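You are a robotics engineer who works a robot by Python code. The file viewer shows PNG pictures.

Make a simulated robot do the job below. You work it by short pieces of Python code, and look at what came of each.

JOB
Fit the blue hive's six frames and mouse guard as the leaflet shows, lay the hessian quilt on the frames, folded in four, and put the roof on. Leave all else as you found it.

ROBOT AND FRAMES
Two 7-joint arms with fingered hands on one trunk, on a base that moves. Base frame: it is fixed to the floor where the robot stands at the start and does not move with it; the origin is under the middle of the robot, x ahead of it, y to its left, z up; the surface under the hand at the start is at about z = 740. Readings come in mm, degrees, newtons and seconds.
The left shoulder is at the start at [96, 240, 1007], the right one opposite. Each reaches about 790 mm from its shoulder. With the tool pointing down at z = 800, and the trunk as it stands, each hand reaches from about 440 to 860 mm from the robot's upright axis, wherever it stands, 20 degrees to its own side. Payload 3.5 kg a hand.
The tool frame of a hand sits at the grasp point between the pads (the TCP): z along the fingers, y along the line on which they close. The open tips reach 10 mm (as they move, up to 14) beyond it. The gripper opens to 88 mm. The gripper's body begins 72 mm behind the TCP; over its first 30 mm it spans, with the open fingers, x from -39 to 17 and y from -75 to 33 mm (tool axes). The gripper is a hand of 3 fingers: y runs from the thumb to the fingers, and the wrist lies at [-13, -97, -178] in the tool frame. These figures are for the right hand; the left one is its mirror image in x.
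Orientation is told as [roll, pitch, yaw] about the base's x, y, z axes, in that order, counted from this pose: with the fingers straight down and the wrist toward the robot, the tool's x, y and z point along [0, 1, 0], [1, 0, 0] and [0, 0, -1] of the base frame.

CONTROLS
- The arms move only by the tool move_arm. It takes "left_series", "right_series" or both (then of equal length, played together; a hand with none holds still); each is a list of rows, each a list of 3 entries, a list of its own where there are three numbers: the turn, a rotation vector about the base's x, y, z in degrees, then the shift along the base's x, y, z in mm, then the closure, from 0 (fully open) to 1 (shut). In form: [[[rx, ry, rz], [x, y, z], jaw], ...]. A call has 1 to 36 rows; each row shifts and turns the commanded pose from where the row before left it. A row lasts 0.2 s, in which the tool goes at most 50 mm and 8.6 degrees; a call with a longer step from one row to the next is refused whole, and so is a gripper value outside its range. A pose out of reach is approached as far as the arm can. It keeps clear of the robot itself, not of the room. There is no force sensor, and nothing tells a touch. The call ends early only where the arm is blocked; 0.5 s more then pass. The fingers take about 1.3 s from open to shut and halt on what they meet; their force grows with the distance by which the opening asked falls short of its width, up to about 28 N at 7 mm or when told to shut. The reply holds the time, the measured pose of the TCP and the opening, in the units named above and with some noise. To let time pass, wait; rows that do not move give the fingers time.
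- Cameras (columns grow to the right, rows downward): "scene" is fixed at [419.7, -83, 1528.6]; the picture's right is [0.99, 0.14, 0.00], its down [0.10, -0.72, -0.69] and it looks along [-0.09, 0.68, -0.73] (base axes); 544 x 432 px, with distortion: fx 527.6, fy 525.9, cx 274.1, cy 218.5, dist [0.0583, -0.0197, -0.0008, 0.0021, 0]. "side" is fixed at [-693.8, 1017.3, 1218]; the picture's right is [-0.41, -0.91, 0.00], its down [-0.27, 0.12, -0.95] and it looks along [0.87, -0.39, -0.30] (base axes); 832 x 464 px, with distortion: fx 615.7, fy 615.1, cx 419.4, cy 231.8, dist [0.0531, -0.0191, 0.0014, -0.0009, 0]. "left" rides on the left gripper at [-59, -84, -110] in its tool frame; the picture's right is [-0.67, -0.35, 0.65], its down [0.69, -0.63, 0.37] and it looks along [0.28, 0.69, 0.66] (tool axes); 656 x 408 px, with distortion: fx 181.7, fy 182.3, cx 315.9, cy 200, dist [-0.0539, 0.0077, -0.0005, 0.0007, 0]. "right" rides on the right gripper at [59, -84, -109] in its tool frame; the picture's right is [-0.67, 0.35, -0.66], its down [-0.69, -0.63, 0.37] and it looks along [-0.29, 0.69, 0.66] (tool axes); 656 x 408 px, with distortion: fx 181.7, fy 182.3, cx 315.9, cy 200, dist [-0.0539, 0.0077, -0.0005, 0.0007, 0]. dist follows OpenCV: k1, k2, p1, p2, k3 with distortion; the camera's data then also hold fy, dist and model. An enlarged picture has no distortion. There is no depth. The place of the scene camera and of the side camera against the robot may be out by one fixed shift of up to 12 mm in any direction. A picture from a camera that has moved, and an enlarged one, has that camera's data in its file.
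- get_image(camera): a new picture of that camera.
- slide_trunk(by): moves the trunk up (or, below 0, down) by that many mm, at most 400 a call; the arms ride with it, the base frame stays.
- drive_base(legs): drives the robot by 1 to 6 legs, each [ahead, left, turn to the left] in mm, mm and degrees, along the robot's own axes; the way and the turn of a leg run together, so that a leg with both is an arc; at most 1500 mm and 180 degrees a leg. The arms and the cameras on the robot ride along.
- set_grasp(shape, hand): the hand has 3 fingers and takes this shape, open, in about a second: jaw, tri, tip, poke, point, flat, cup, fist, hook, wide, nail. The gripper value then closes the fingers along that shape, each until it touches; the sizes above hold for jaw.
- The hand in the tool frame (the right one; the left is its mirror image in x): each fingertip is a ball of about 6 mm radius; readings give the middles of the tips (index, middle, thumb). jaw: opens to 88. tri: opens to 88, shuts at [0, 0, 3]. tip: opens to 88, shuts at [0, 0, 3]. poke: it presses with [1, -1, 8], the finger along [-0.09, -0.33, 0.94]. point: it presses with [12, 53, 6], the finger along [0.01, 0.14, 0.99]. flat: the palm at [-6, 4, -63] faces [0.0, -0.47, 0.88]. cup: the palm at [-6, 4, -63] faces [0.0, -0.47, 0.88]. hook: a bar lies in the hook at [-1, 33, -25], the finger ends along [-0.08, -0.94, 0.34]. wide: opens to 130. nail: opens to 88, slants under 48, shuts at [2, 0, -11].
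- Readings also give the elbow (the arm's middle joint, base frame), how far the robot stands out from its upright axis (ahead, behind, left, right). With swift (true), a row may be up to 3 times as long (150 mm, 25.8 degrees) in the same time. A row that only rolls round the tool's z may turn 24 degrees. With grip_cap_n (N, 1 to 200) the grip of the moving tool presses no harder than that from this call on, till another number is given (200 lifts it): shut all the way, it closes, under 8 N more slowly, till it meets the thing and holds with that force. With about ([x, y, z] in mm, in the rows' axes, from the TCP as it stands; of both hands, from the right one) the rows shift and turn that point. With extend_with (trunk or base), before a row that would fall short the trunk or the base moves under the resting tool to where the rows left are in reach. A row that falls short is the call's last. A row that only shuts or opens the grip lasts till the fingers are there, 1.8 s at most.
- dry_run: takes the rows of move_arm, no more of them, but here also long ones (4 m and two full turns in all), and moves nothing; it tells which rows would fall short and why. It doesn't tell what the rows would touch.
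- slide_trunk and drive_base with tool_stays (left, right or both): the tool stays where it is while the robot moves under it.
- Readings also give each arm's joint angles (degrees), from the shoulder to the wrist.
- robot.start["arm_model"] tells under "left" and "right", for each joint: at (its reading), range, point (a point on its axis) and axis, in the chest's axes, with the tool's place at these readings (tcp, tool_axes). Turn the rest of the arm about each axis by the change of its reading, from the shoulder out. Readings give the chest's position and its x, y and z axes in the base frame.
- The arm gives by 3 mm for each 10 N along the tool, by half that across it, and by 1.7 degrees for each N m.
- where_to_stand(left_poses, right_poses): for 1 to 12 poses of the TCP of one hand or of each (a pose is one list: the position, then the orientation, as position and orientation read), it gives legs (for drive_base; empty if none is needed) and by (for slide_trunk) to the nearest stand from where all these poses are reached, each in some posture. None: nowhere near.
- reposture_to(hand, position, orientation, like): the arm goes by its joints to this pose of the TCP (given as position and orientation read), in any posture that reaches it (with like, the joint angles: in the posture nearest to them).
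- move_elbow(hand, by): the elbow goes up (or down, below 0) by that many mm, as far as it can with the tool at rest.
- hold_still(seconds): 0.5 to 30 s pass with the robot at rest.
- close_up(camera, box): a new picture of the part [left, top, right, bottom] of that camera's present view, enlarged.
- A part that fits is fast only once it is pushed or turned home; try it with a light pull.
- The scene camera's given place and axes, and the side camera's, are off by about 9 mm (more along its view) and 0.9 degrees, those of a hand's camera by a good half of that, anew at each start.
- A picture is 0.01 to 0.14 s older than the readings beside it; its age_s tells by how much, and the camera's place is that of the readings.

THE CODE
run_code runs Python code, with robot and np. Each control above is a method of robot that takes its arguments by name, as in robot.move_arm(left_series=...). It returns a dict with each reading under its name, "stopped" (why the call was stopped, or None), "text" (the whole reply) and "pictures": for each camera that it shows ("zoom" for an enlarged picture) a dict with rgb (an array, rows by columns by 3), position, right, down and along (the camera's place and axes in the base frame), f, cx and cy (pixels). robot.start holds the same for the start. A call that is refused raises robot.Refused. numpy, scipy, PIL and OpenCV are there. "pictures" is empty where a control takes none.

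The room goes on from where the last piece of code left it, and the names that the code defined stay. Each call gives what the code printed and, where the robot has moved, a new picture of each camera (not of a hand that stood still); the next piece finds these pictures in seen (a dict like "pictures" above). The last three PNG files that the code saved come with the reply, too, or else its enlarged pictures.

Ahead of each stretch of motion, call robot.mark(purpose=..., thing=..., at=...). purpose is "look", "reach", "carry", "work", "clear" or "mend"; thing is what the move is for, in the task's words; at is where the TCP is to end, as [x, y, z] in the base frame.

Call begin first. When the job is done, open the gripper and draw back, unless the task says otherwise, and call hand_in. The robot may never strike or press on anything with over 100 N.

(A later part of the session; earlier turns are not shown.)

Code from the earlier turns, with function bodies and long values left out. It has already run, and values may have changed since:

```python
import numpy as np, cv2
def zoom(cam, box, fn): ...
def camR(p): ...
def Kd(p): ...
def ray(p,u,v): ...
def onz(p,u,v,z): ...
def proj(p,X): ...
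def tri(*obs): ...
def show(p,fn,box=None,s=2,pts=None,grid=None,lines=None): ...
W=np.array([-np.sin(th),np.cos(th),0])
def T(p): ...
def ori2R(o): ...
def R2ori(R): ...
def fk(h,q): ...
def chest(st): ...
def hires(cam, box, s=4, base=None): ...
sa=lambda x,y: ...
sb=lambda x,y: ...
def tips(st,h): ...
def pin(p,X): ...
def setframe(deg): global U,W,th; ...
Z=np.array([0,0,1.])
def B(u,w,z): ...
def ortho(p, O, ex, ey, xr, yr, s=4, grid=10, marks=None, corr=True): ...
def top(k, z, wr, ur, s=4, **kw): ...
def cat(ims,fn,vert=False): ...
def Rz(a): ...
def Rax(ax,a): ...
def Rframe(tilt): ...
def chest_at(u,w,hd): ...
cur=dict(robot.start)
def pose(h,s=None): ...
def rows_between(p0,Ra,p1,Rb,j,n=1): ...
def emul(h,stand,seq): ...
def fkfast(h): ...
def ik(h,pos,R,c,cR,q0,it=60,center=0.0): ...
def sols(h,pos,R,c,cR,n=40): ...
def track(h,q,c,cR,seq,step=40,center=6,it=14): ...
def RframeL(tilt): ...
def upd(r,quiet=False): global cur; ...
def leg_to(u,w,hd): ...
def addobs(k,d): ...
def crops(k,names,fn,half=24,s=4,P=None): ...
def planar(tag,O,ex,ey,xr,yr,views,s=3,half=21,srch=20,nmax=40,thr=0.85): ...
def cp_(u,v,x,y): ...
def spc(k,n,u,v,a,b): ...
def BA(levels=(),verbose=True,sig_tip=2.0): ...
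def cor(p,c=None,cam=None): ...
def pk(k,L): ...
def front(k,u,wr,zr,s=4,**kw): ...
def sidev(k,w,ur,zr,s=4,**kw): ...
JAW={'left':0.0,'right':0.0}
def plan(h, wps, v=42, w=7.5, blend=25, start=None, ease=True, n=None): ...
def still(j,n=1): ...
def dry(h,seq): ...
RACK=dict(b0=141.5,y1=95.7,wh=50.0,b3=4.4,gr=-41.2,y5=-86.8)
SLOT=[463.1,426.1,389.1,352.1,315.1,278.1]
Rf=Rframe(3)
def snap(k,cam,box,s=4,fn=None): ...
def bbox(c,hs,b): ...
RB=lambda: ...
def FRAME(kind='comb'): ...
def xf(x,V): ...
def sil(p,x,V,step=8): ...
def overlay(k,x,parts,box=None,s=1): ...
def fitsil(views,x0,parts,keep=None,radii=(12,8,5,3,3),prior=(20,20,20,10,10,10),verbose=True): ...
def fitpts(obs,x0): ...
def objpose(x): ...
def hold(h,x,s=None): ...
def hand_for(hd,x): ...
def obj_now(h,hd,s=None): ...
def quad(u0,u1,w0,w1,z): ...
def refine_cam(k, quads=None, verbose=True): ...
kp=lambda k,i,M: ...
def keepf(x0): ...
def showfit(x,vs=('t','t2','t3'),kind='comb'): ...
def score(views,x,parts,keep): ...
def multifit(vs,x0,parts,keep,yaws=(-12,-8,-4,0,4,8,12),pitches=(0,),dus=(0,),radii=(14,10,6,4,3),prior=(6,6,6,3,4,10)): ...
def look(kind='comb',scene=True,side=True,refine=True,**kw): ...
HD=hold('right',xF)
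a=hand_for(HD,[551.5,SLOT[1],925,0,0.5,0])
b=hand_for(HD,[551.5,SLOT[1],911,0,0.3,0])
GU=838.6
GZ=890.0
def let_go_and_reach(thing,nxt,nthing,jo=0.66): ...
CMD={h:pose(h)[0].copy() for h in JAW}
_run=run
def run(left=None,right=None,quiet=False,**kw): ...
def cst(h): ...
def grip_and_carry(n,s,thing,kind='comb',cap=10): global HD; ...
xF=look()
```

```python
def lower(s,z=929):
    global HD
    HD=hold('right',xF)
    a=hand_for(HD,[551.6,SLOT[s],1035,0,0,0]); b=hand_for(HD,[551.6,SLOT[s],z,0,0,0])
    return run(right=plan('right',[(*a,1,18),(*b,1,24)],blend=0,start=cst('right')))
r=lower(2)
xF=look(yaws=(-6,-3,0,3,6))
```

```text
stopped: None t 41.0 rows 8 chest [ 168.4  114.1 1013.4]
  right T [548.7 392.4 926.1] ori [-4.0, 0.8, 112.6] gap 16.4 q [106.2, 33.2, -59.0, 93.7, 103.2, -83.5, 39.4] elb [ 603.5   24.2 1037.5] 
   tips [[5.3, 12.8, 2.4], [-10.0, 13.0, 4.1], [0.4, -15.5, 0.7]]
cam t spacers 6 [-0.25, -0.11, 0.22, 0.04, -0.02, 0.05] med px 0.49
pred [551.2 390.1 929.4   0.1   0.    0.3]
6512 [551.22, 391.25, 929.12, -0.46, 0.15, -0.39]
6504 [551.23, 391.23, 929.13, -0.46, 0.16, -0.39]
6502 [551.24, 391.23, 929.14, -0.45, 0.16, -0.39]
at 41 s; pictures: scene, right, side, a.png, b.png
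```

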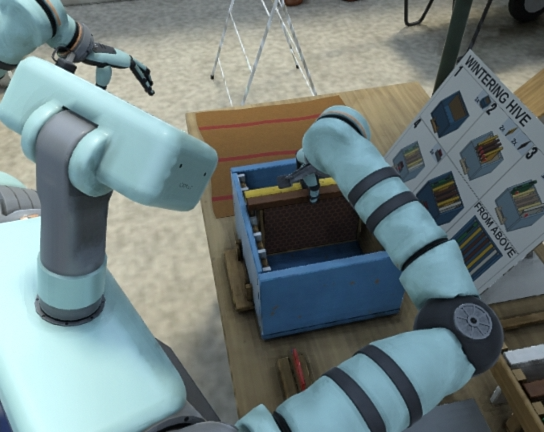

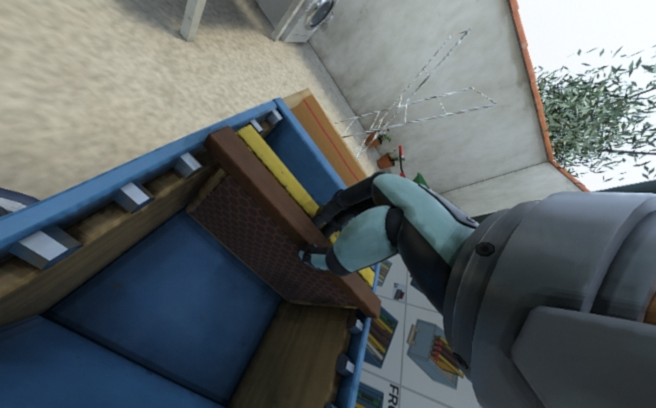

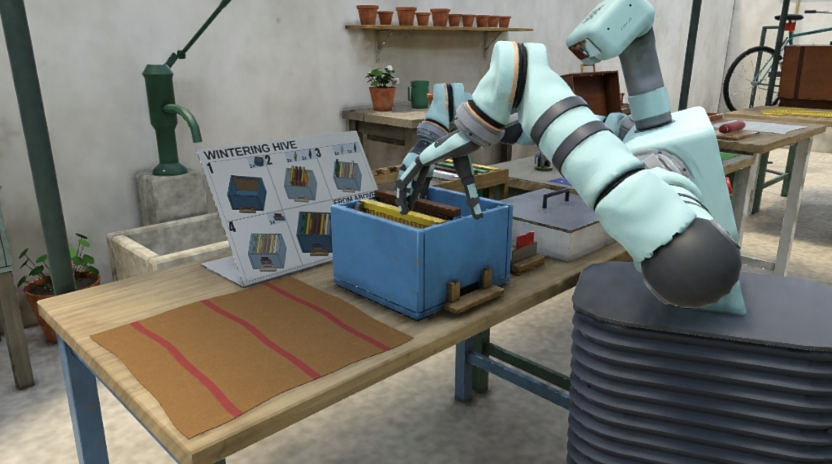

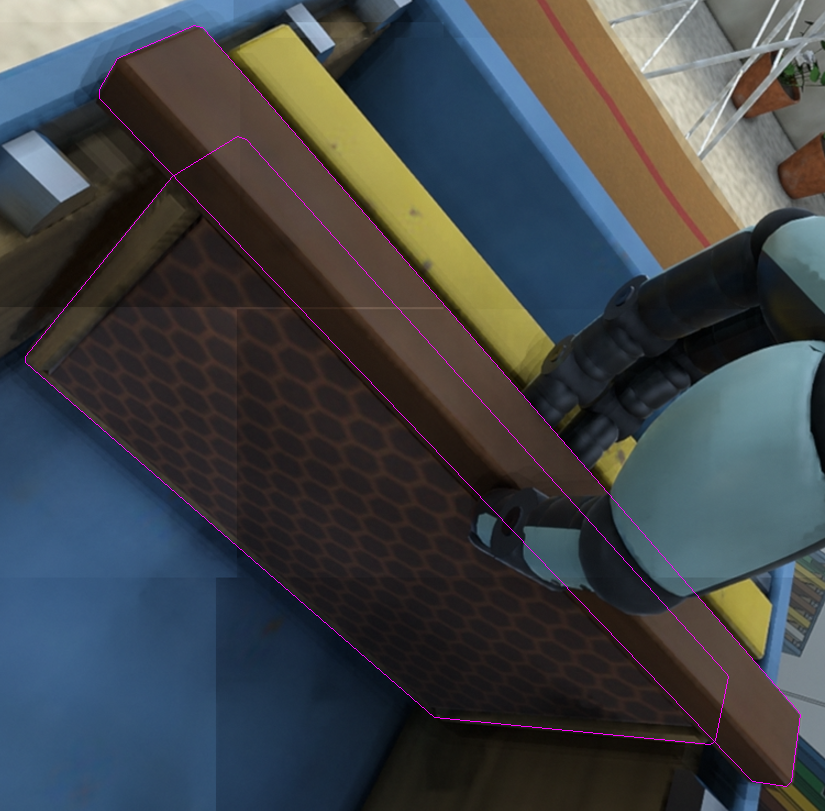

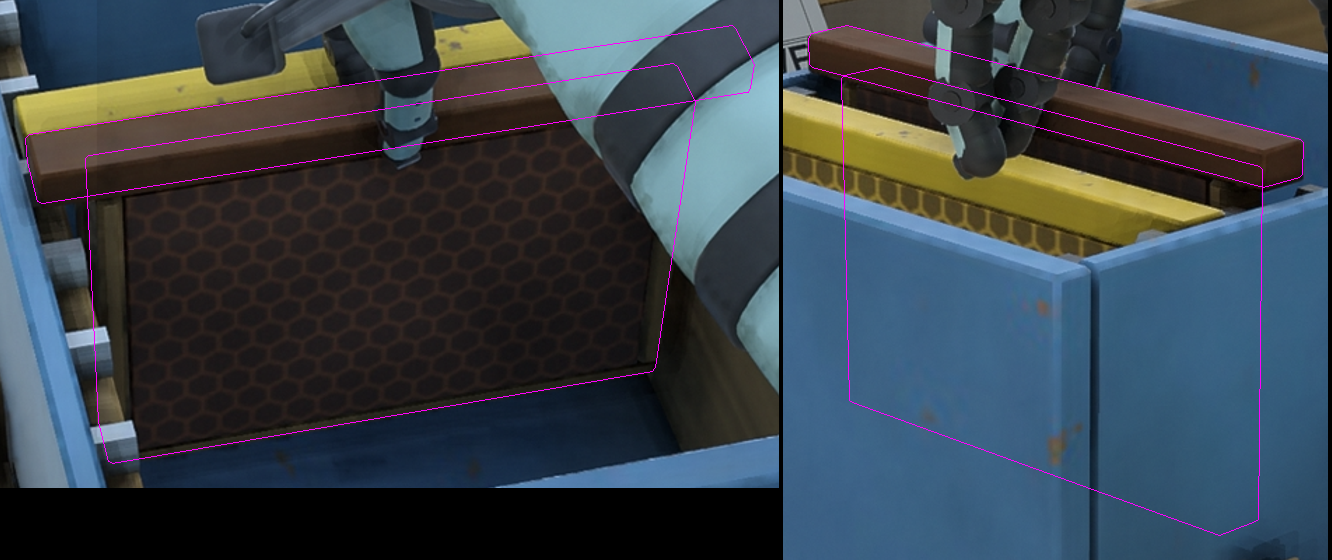

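```python
def seat(s,dw=0,z=911.6):
    global HD
    HD=hold('right',xF)
    a=hand_for(HD,[551.5,SLOT[s]+dw,xF[2]-3,0,0,0]); b=hand_for(HD,[551.5,SLOT[s]+dw,z,0,0,0])
    return run(right=plan('right',[(*a,1,3.5),(*b,1,5.5)],blend=0,ease=False))
r=seat(2,-0.3)
xF=look(yaws=(-2,0,2),refine=False)
```

```text
stopped: None t 42.2 rows 4 chest [ 167.   114.7 1013.9]
  right T [547.1 389.9 913.4] ori [-4.2, 0.2, 112.8] gap 16.4 q [104.1, 33.5, -59.2, 95.2, 100.7, -81.9, 39.0] elb [ 605.7   20.9 1027.5] 
   tips [[5.3, 12.8, 2.4], [-10.1, 12.0, 3.4], [0.4, -15.5, 0.7]]
pred [549.6 388.7 916.4   0.1  -0.   -0.2]
5778 [548.62, 387.21, 915.61, 0.47, 0.08, -0.26]
5773 [548.59, 387.21, 915.61, 0.46, 0.05, -0.28]
5764 [548.57, 387.22, 915.6, 0.46, 0.04, -0.29]
at 42 s; pictures: scene, right, side, a.png, b.png
```

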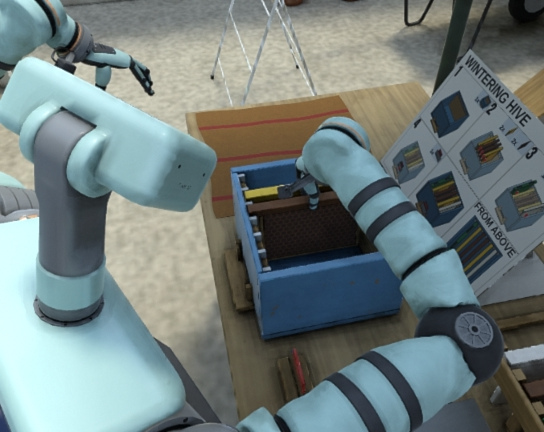

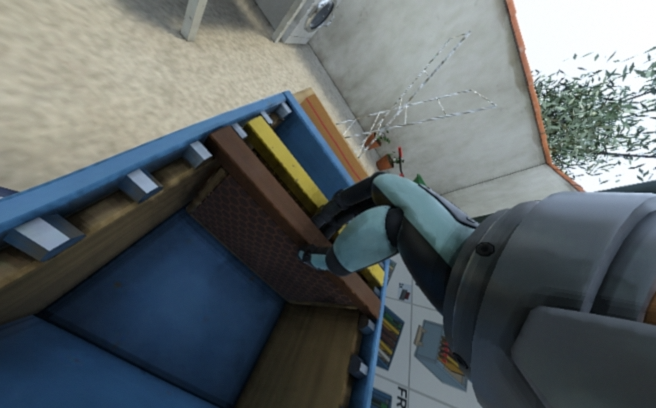

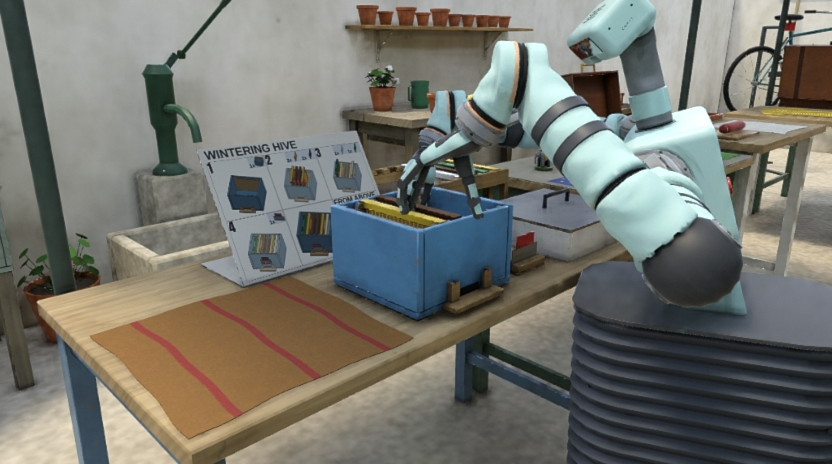

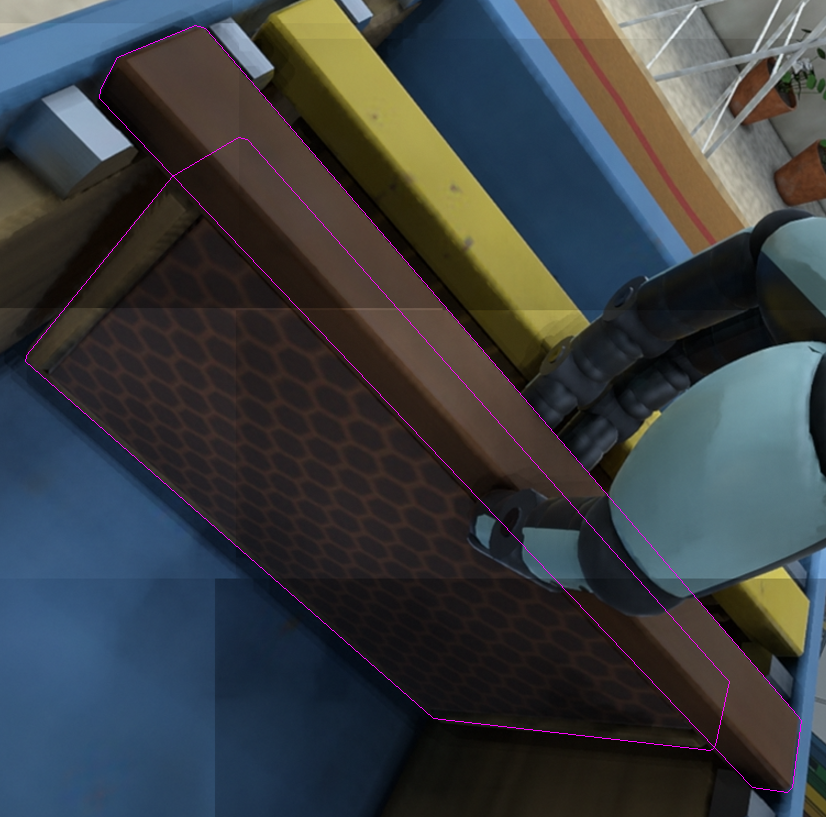

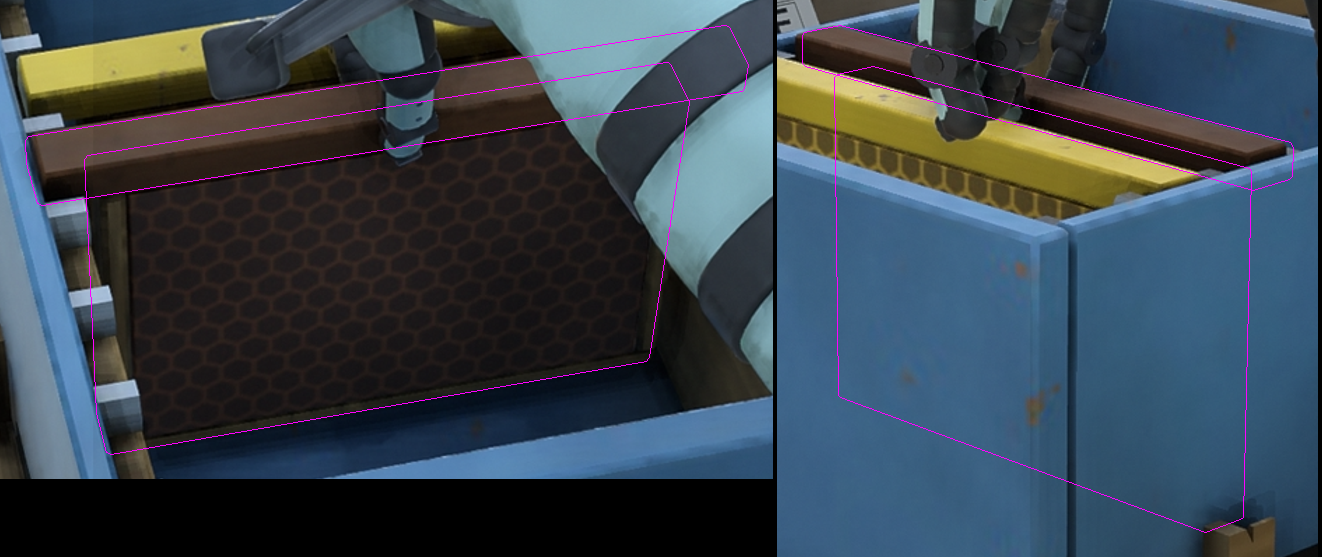

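```python
def let_go_and_reach(thing,nxt,nthing,jo=0.71,up=0.,dw=-1.2,gz=None):
    p,R=pose('right')
    robot.mark(purpose='clear',thing=thing,at=(p+np.array([0,0,30])).tolist())
    r=run(right=[[[0,0,0],(Z*up+dw*W).tolist(),jo]]+still(jo,1)+[[[0,0,0],[0,0,8],jo],[[0,0,0],[0,0,20],jo]],quiet=True); print(T(pose('right')[0]),cur['right_finger_gap'])
    if nxt is None: return r
    robot.mark(purpose='reach',thing=nthing,at=B(GU,RACK[nxt],GZ).tolist())
    p,R=cst('right')
    return run(right=plan('right',[(p+np.array([0,0,14]),R,0.66,25),(B(GU,RACK[nxt],945),Rf,0.62,44),(B(GU,RACK[nxt],GZ),Rf,0.62,15)],blend=[14,22],start=(p,R)))
GU=839.5; GZ=891.3
r=let_go_and_reach('brown frame','b3','brown frame',up=4.0)
snap('t2','scene',[215,140,425,300],4,'a.png')
snap('t','right',[170,100,400,330],3,'b.png')
top('t',894.5,(-30,40),(715,965),4).save('c.png')
```

```text
[546.8 388.5 940.1] 26.4
stopped: None t 47.4 rows 17 chest [ 169.7  113.4 1014.9]
  right T [838.    4.3 893.2] ori [-3.2, -0.2, 110.6] gap 33.7 q [76.4, 73.5, -35.6, 66.0, 139.2, -98.6, -27.0] elb [ 585.9 -219.  1003.2] 
   tips [[4.7, 21.8, 3.3], [-10.4, 23.5, 2.9], [-0.5, -23.2, 2.1]]
at 47 s; pictures: scene, right, side, a.png, b.png, c.png
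```

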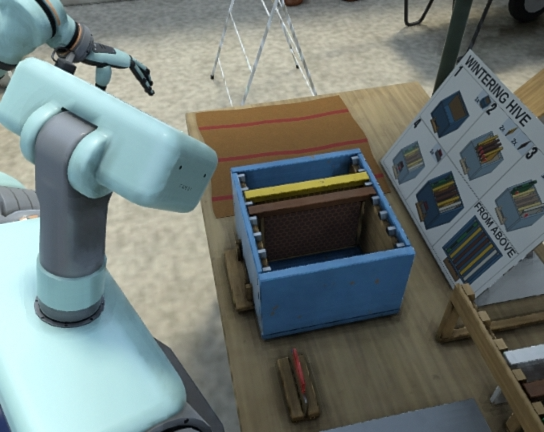

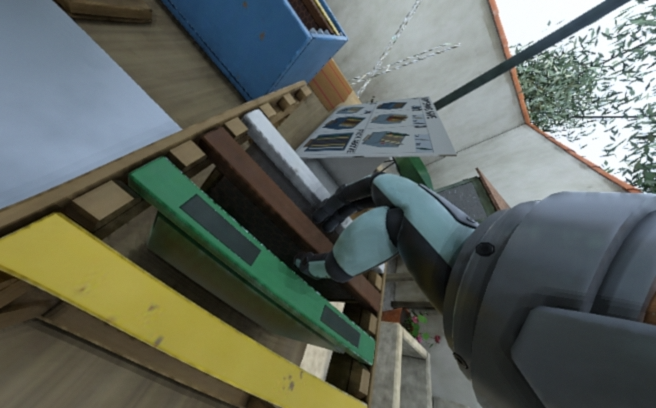

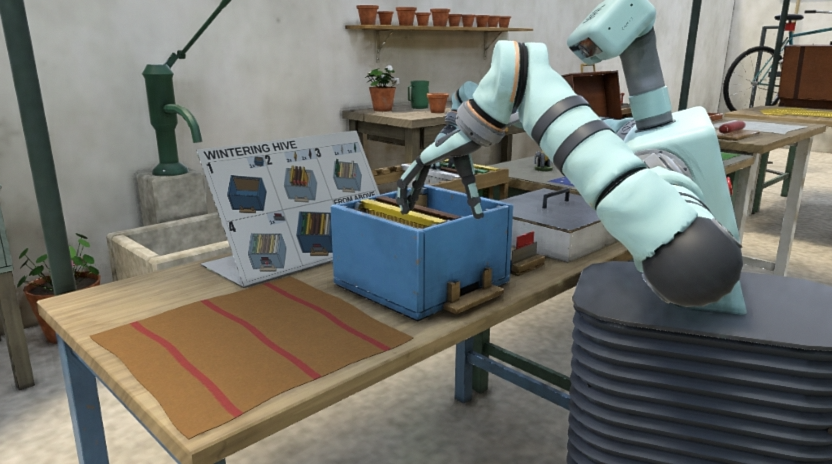

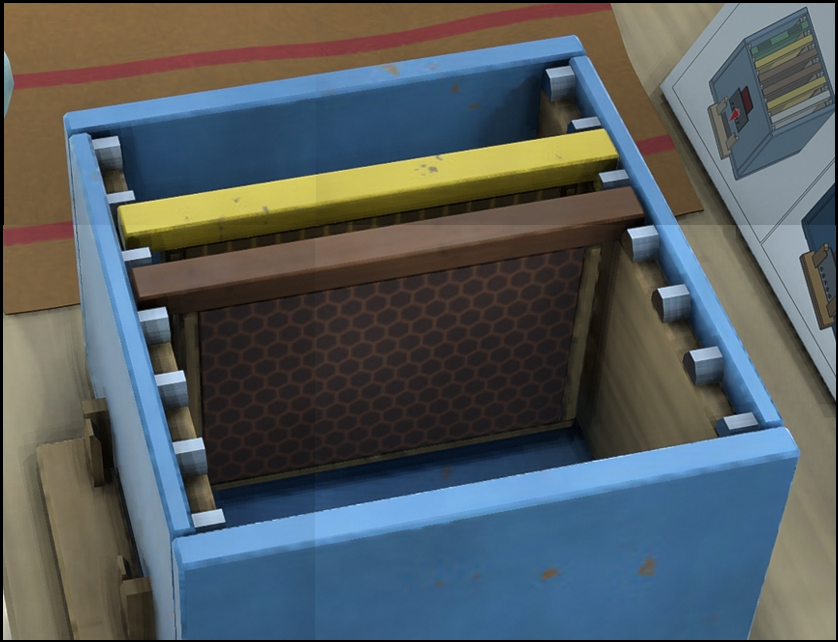

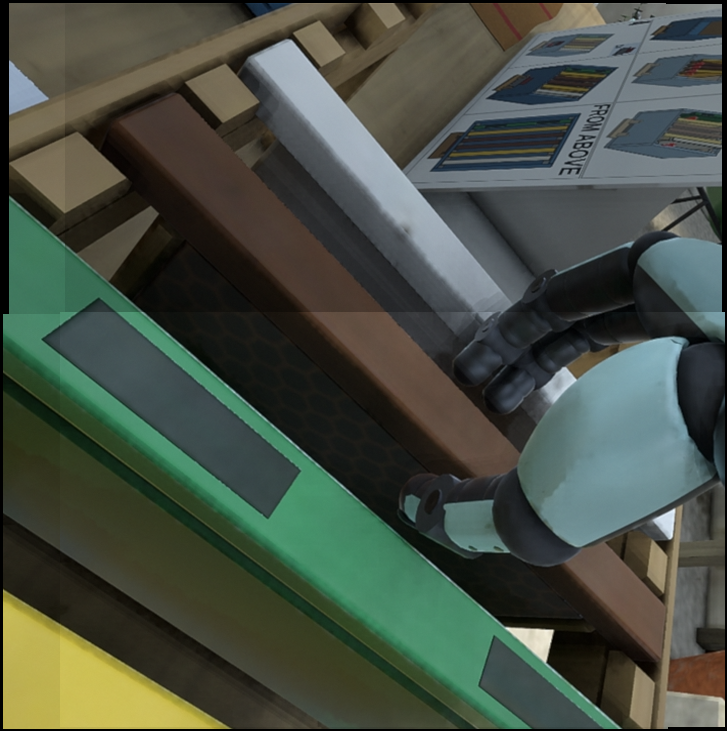

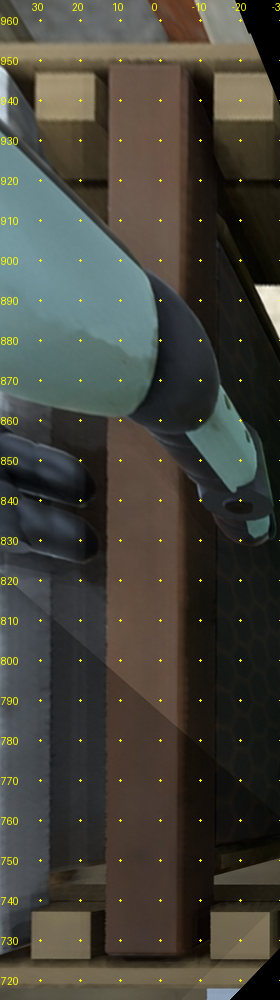

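```python
def grip_and_carry(n,s,thing,cap=10,d=None,hop=174):
    global HD
    p,R=pose('right')
    if d is None: d=B(GU,RACK[n],GZ)-p
    rows=([[[0,0,0],d.tolist(),0.72]] if np.linalg.norm(d)>1.2 else [])+still(1.0,1)
    r=run(right=rows,grip_cap_n=cap)
    HD=hold('right',np.array([839.5,RACK[n]-1,894.2,0,0,0]))
    c=hand_for(HD,[551.6,SLOT[s],1066,0,0,0])
    robot.mark(purpose='carry',thing=thing,at=hand_for(HD,[551.6,SLOT[s],914,0,0,0])[0].tolist())
    p,R=pose('right'); c0=CMD['right']
    return run(right=plan('right',[(c0+Z*60,R,1,24),(c0+Z*hop,R,1,34),(*c,1,40)],blend=[0,22],start=cst('right')))
r=grip_and_carry('b3',3,'brown frame',d=B(1.3,0,-0.4))
xF=look()
```

```text
stopped: None t 49.1 rows 2 chest [ 169.2  111.7 1012.9]
  right T [840.7   4.1 890.8] ori [-3.1, 0.0, 110.7] gap 17.4 q [76.6, 73.2, -35.7, 65.5, 139.0, -98.7, -27.2] elb [ 589.6 -213.9 1001.6] 
   tips [[4.5, 13.8, 3.2], [-10.0, 13.9, 2.7], [0.1, -14.1, 1.4]]
stopped: None t 53.4 rows 19 chest [ 168.   114.1 1014.1]
  right T [ 552.   352.4 1061.3] ori [-3.1, 0.1, 110.7] gap 16.7 q [120.0, 40.9, -54.2, 89.7, 123.1, -94.1, 42.1] elb [ 595.7   -0.5 1120. ] 
   tips [[5.1, 13.5, 2.6], [-9.3, 13.9, 3.5], [0.1, -14.1, 1.4]]
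cam t spacers 6 [1.1, 1.49, 0.64, -0.07, -0.07, 0.01] med px 0.38
pred [ 550.7  351.7 1064.7   -0.1    0.    -0. ]
10218 [550.48, 353.35, 1065.14, -0.45, -0.76, -0.38]
10217 [550.48, 353.35, 1065.14, -0.45, -0.77, -0.39]
10212 [550.49, 353.36, 1065.13, -0.46, -0.75, -0.37]
at 53 s; pictures: scene, right, side, a.png, b.png
```

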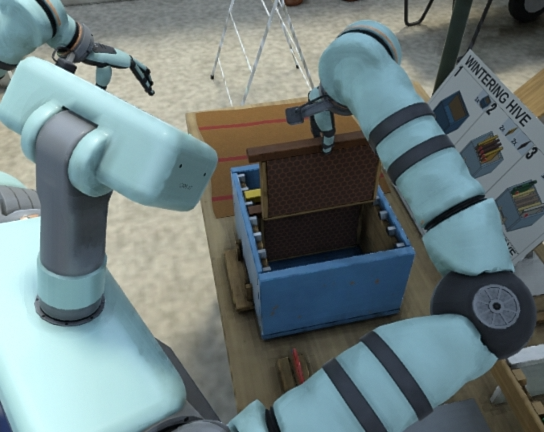

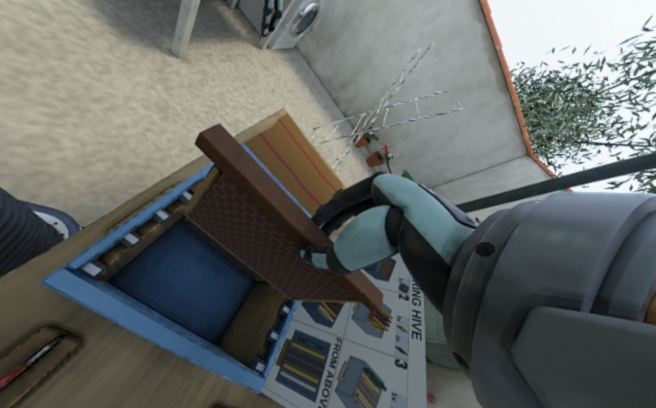

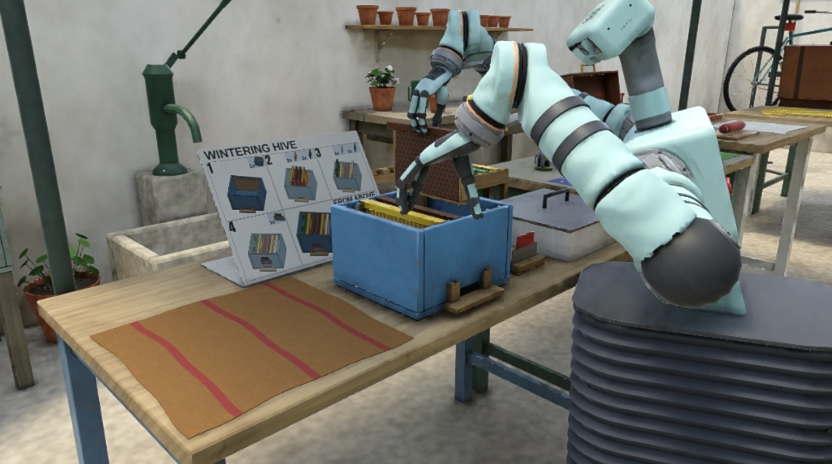

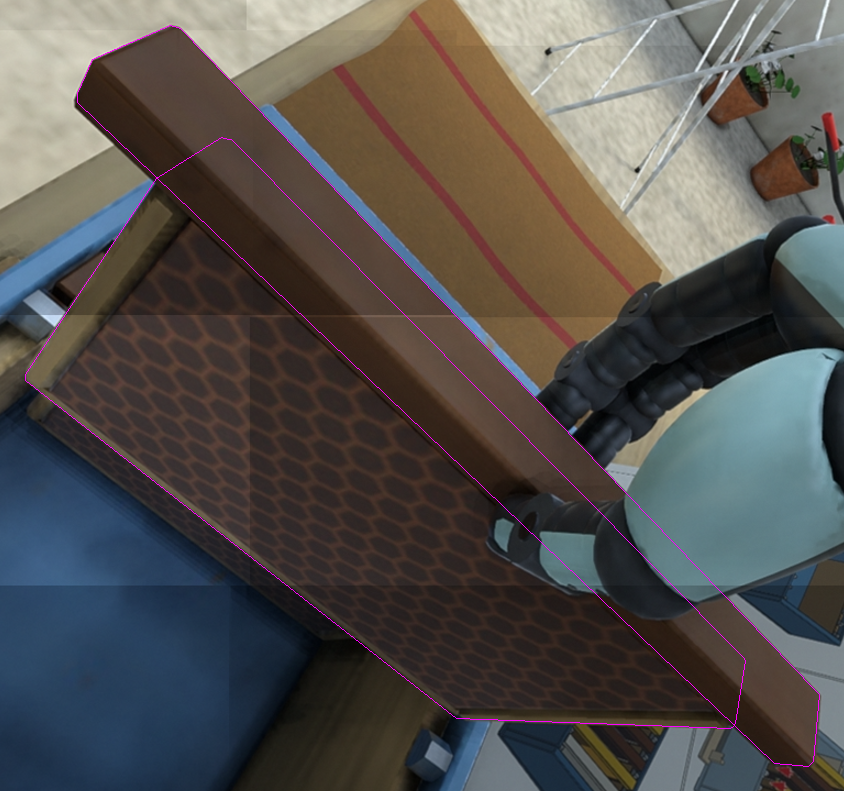

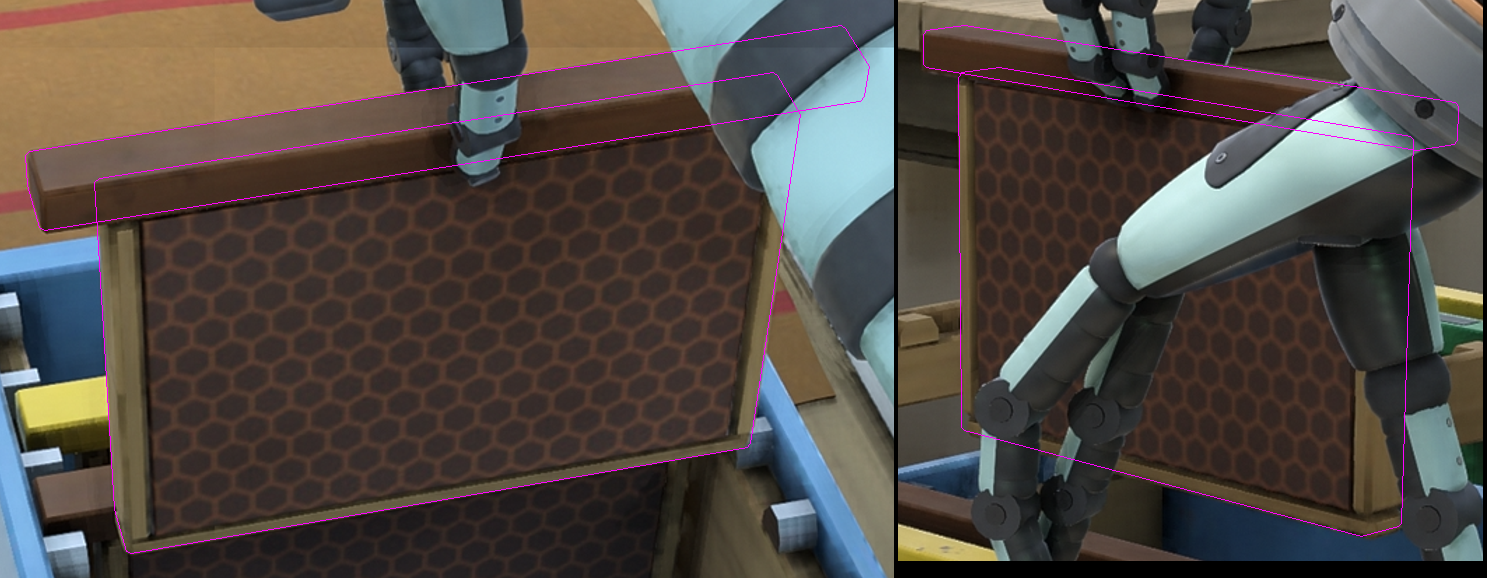

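```python
r=lower(3)
xF=look(yaws=(-6,-3,0,3,6))
```

```text
stopped: None t 55.4 rows 8 chest [ 168.2  114.1 1014.1]
  right T [552.5 351.  924.6] ori [-2.3, -0.7, 111.1] gap 16.7 q [103.0, 41.3, -57.6, 103.2, 103.8, -81.8, 42.2] elb [ 618.2  -20.8 1035.4] 
   tips [[5.1, 13.5, 2.6], [-9.3, 13.9, 3.5], [-1.3, -13.7, 1.6]]
cam t spacers 7 [0.46, -0.52, 1.12, 0.05, 0.01, 0.05] med px 0.4
pred [551.1 351.9 928.5   0.3   0.    0. ]
6547 [550.52, 350.78, 929.71, 0.51, -0.18, 0.4]
6545 [550.52, 350.77, 929.73, 0.51, -0.18, 0.4]
6545 [550.52, 350.77, 929.73, 0.51, -0.18, 0.4]
at 55 s; pictures: scene, right, side, a.png, b.png
```

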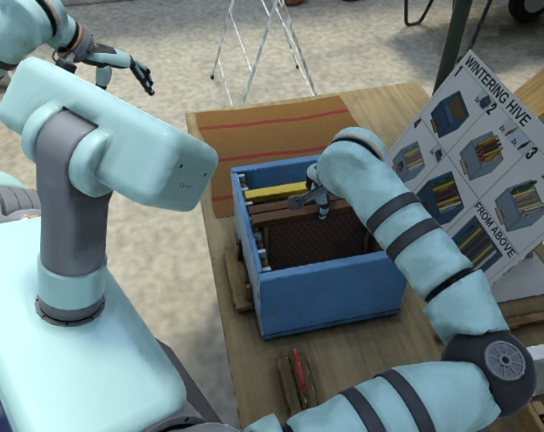

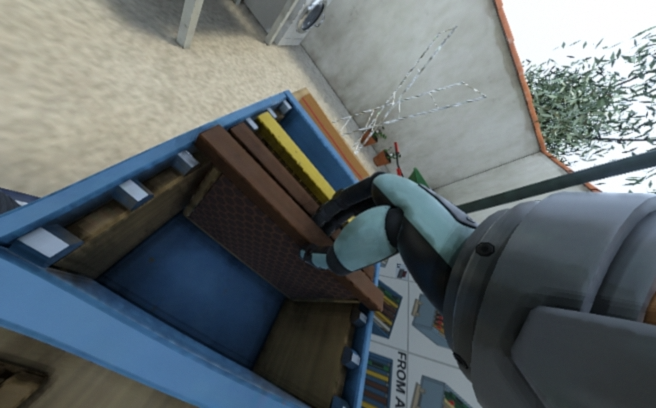

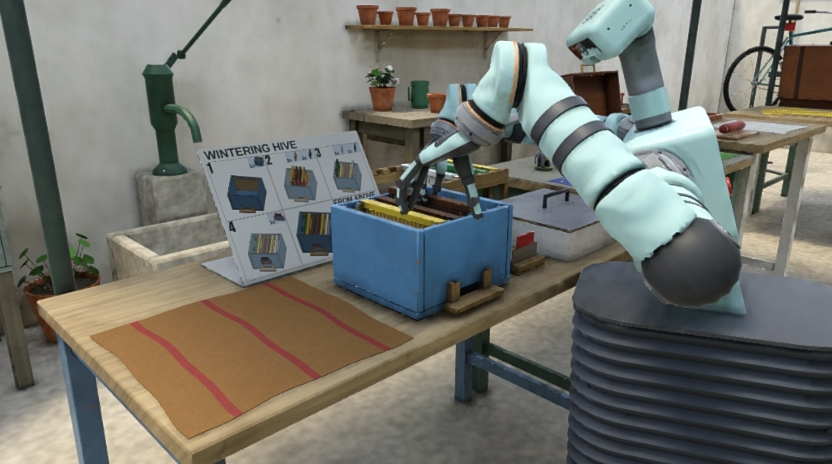

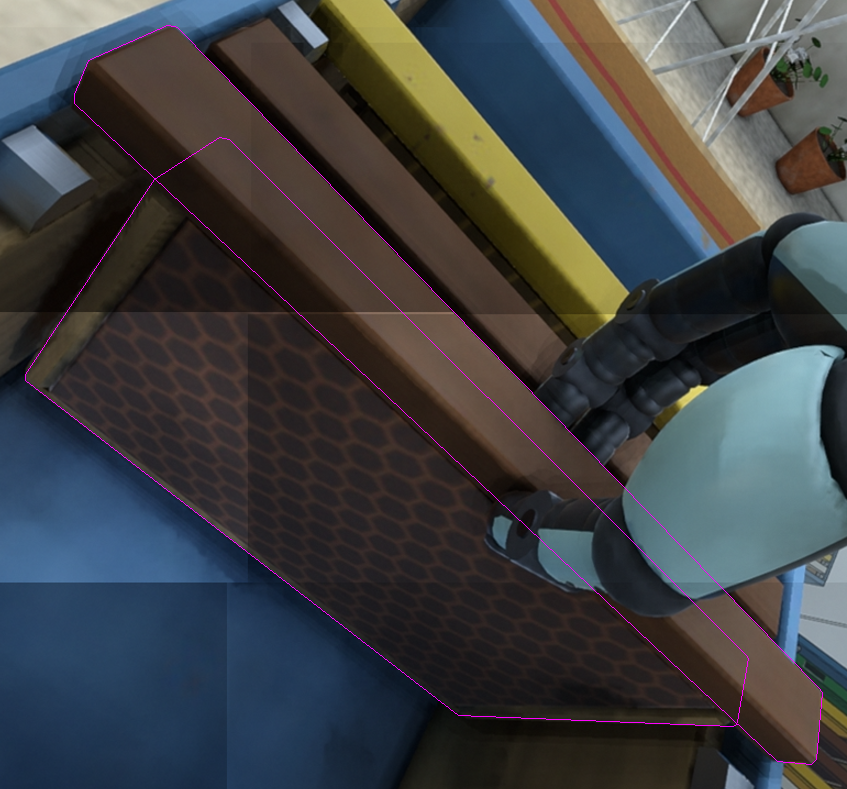

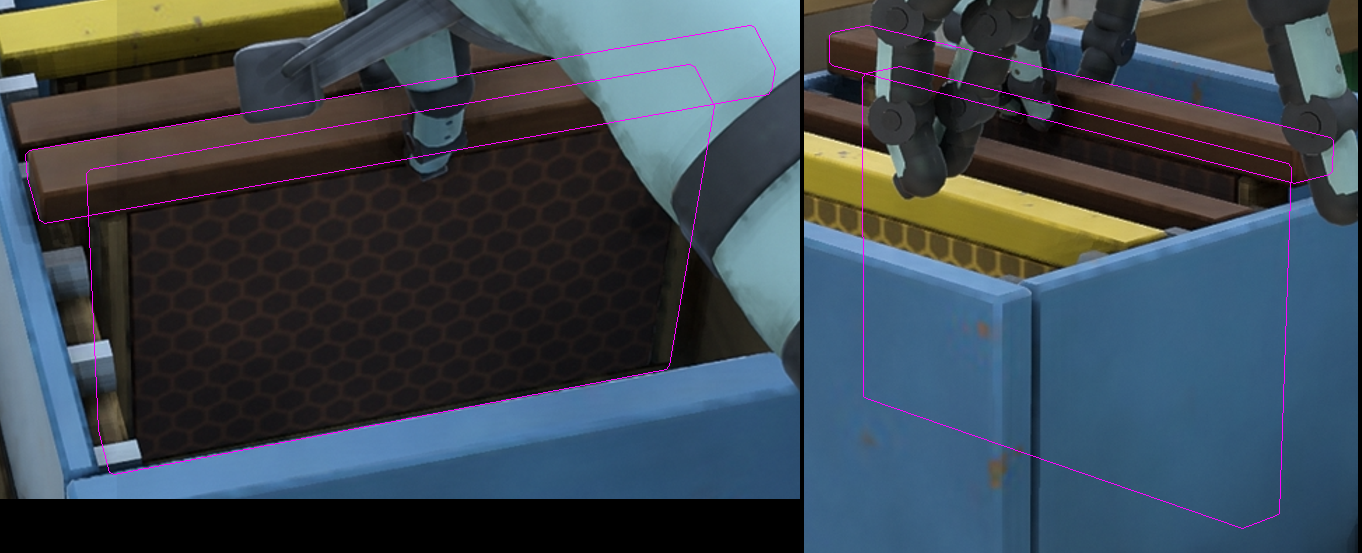

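```python
r=seat(3,-0.6,z=917.5)
xF=look(yaws=(-2,0,2),refine=False)
```

```text
stopped: None t 56.3 rows 3 chest [ 167.9  114.  1014.2]
  right T [554.4 350.8 914.4] ori [-2.1, -0.1, 110.7] gap 16.7 q [101.9, 41.0, -58.4, 103.0, 102.5, -81.3, 42.2] elb [ 617.8  -20.4 1027.1] 
   tips [[4.8, 12.9, 2.9], [-9.3, 13.9, 3.5], [0.4, -14.3, 1.6]]
pred [552.4 350.7 919.5  -0.1   0.    0. ]
5640 [551.11, 350.34, 917.63, 0.06, 0.05, -0.21]
5639 [551.11, 350.33, 917.65, 0.06, 0.06, -0.21]
5637 [551.11, 350.34, 917.64, 0.06, 0.06, -0.21]
at 56 s; pictures: scene, right, side, a.png, b.png
```

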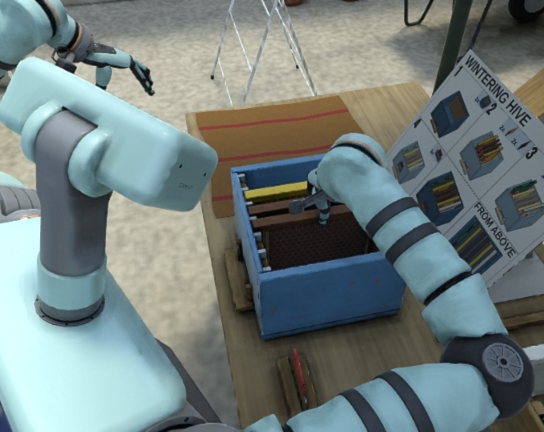

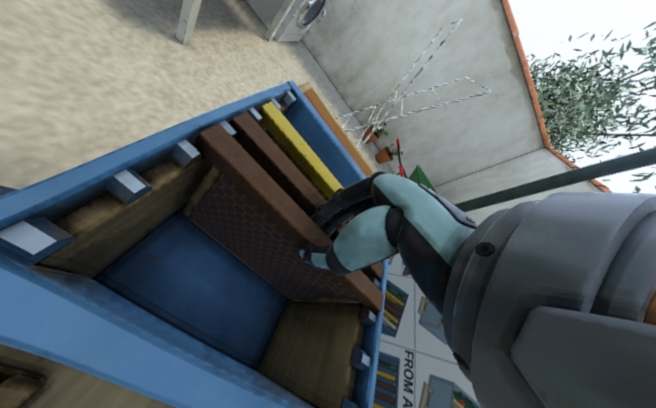

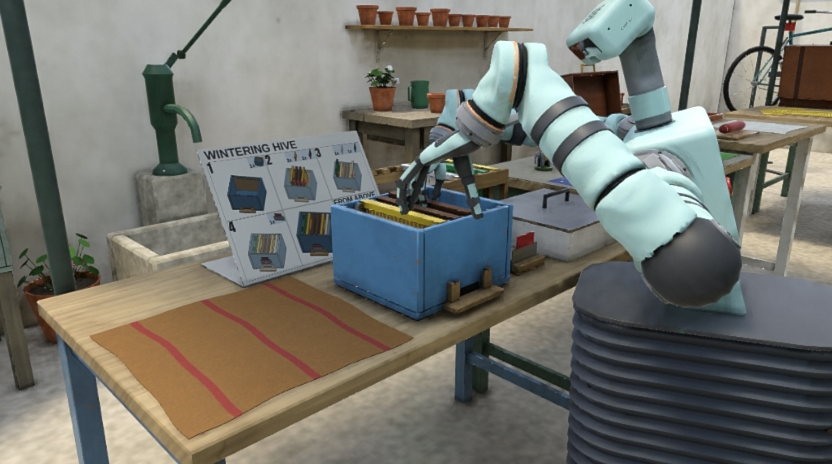

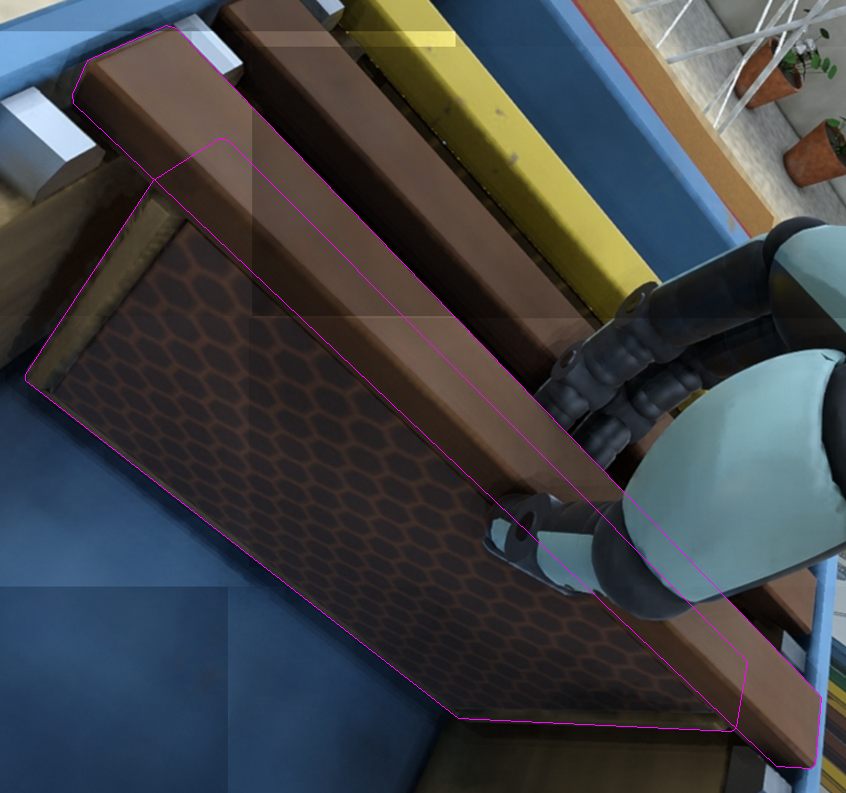

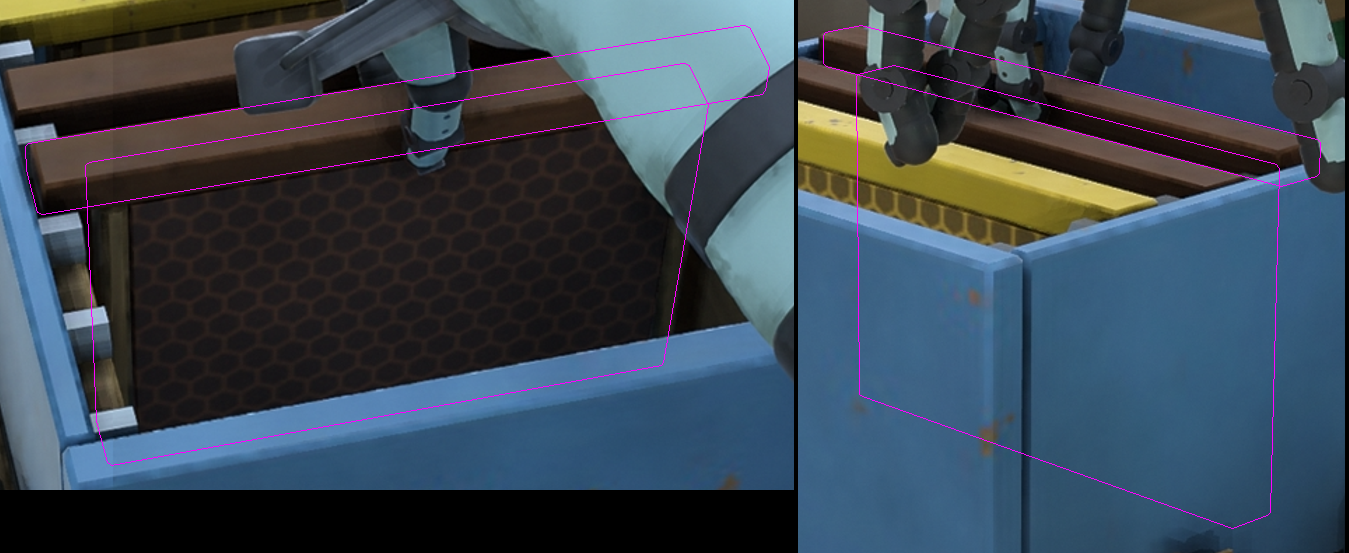

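```python
def let_go_and_reach(thing,nxt,nthing,jo=0.71,up=0.,dw=-1.0,jn=0.66):
    p,R=pose('right')
    robot.mark(purpose='clear',thing=thing,at=(p+np.array([0,0,30])).tolist())
    r=run(right=[[[0,0,0],(Z*up+dw*W).tolist(),jo]]+still(jo,1)+[[[0,0,0],[0,0,8],jo],[[0,0,0],[0,0,20],jo]],quiet=True); print(T(pose('right')[0]),cur['right_finger_gap'])
    if nxt is None: return r
    robot.mark(purpose='reach',thing=nthing,at=B(GU,RACK[nxt],GZ).tolist())
    p,R=cst('right'); wq=RACK[nxt]-0.5
    return run(right=plan('right',[(p+np.array([0,0,14]),R,jo,25),(B(GU,wq,945),Rf,jn,44),(B(GU,wq,GZ),Rf,jn,15)],blend=[14,22],start=(p,R)))
GU=839.5; GZ=891.5
r=let_go_and_reach('brown frame','y5','yellow frame',up=1.0)
snap('t2','scene',[215,140,425,300],4,'a.png')
snap('t','right',[170,100,400,330],3,'b.png')
top('t',894.5,(-120,-50),(715,965),4).save('c.png')
```

```text
[554.  351.6 940.6] 24.6
stopped: None t 62.2 rows 18 chest [ 167.5  111.5 1014.1]
  right T [839.  -88.  890.9] ori [-3.0, 0.0, 111.2] gap 29.6 q [70.7, 81.0, -33.6, 60.3, 148.7, -105.0, -36.0] elb [ 564.6 -252.7 1012.8] 
   tips [[4.8, 19.3, 3.0], [-9.6, 19.2, 2.8], [-0.6, -21.6, 2.5]]
at 62 s; pictures: scene, right, side, a.png, b.png, c.png
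```

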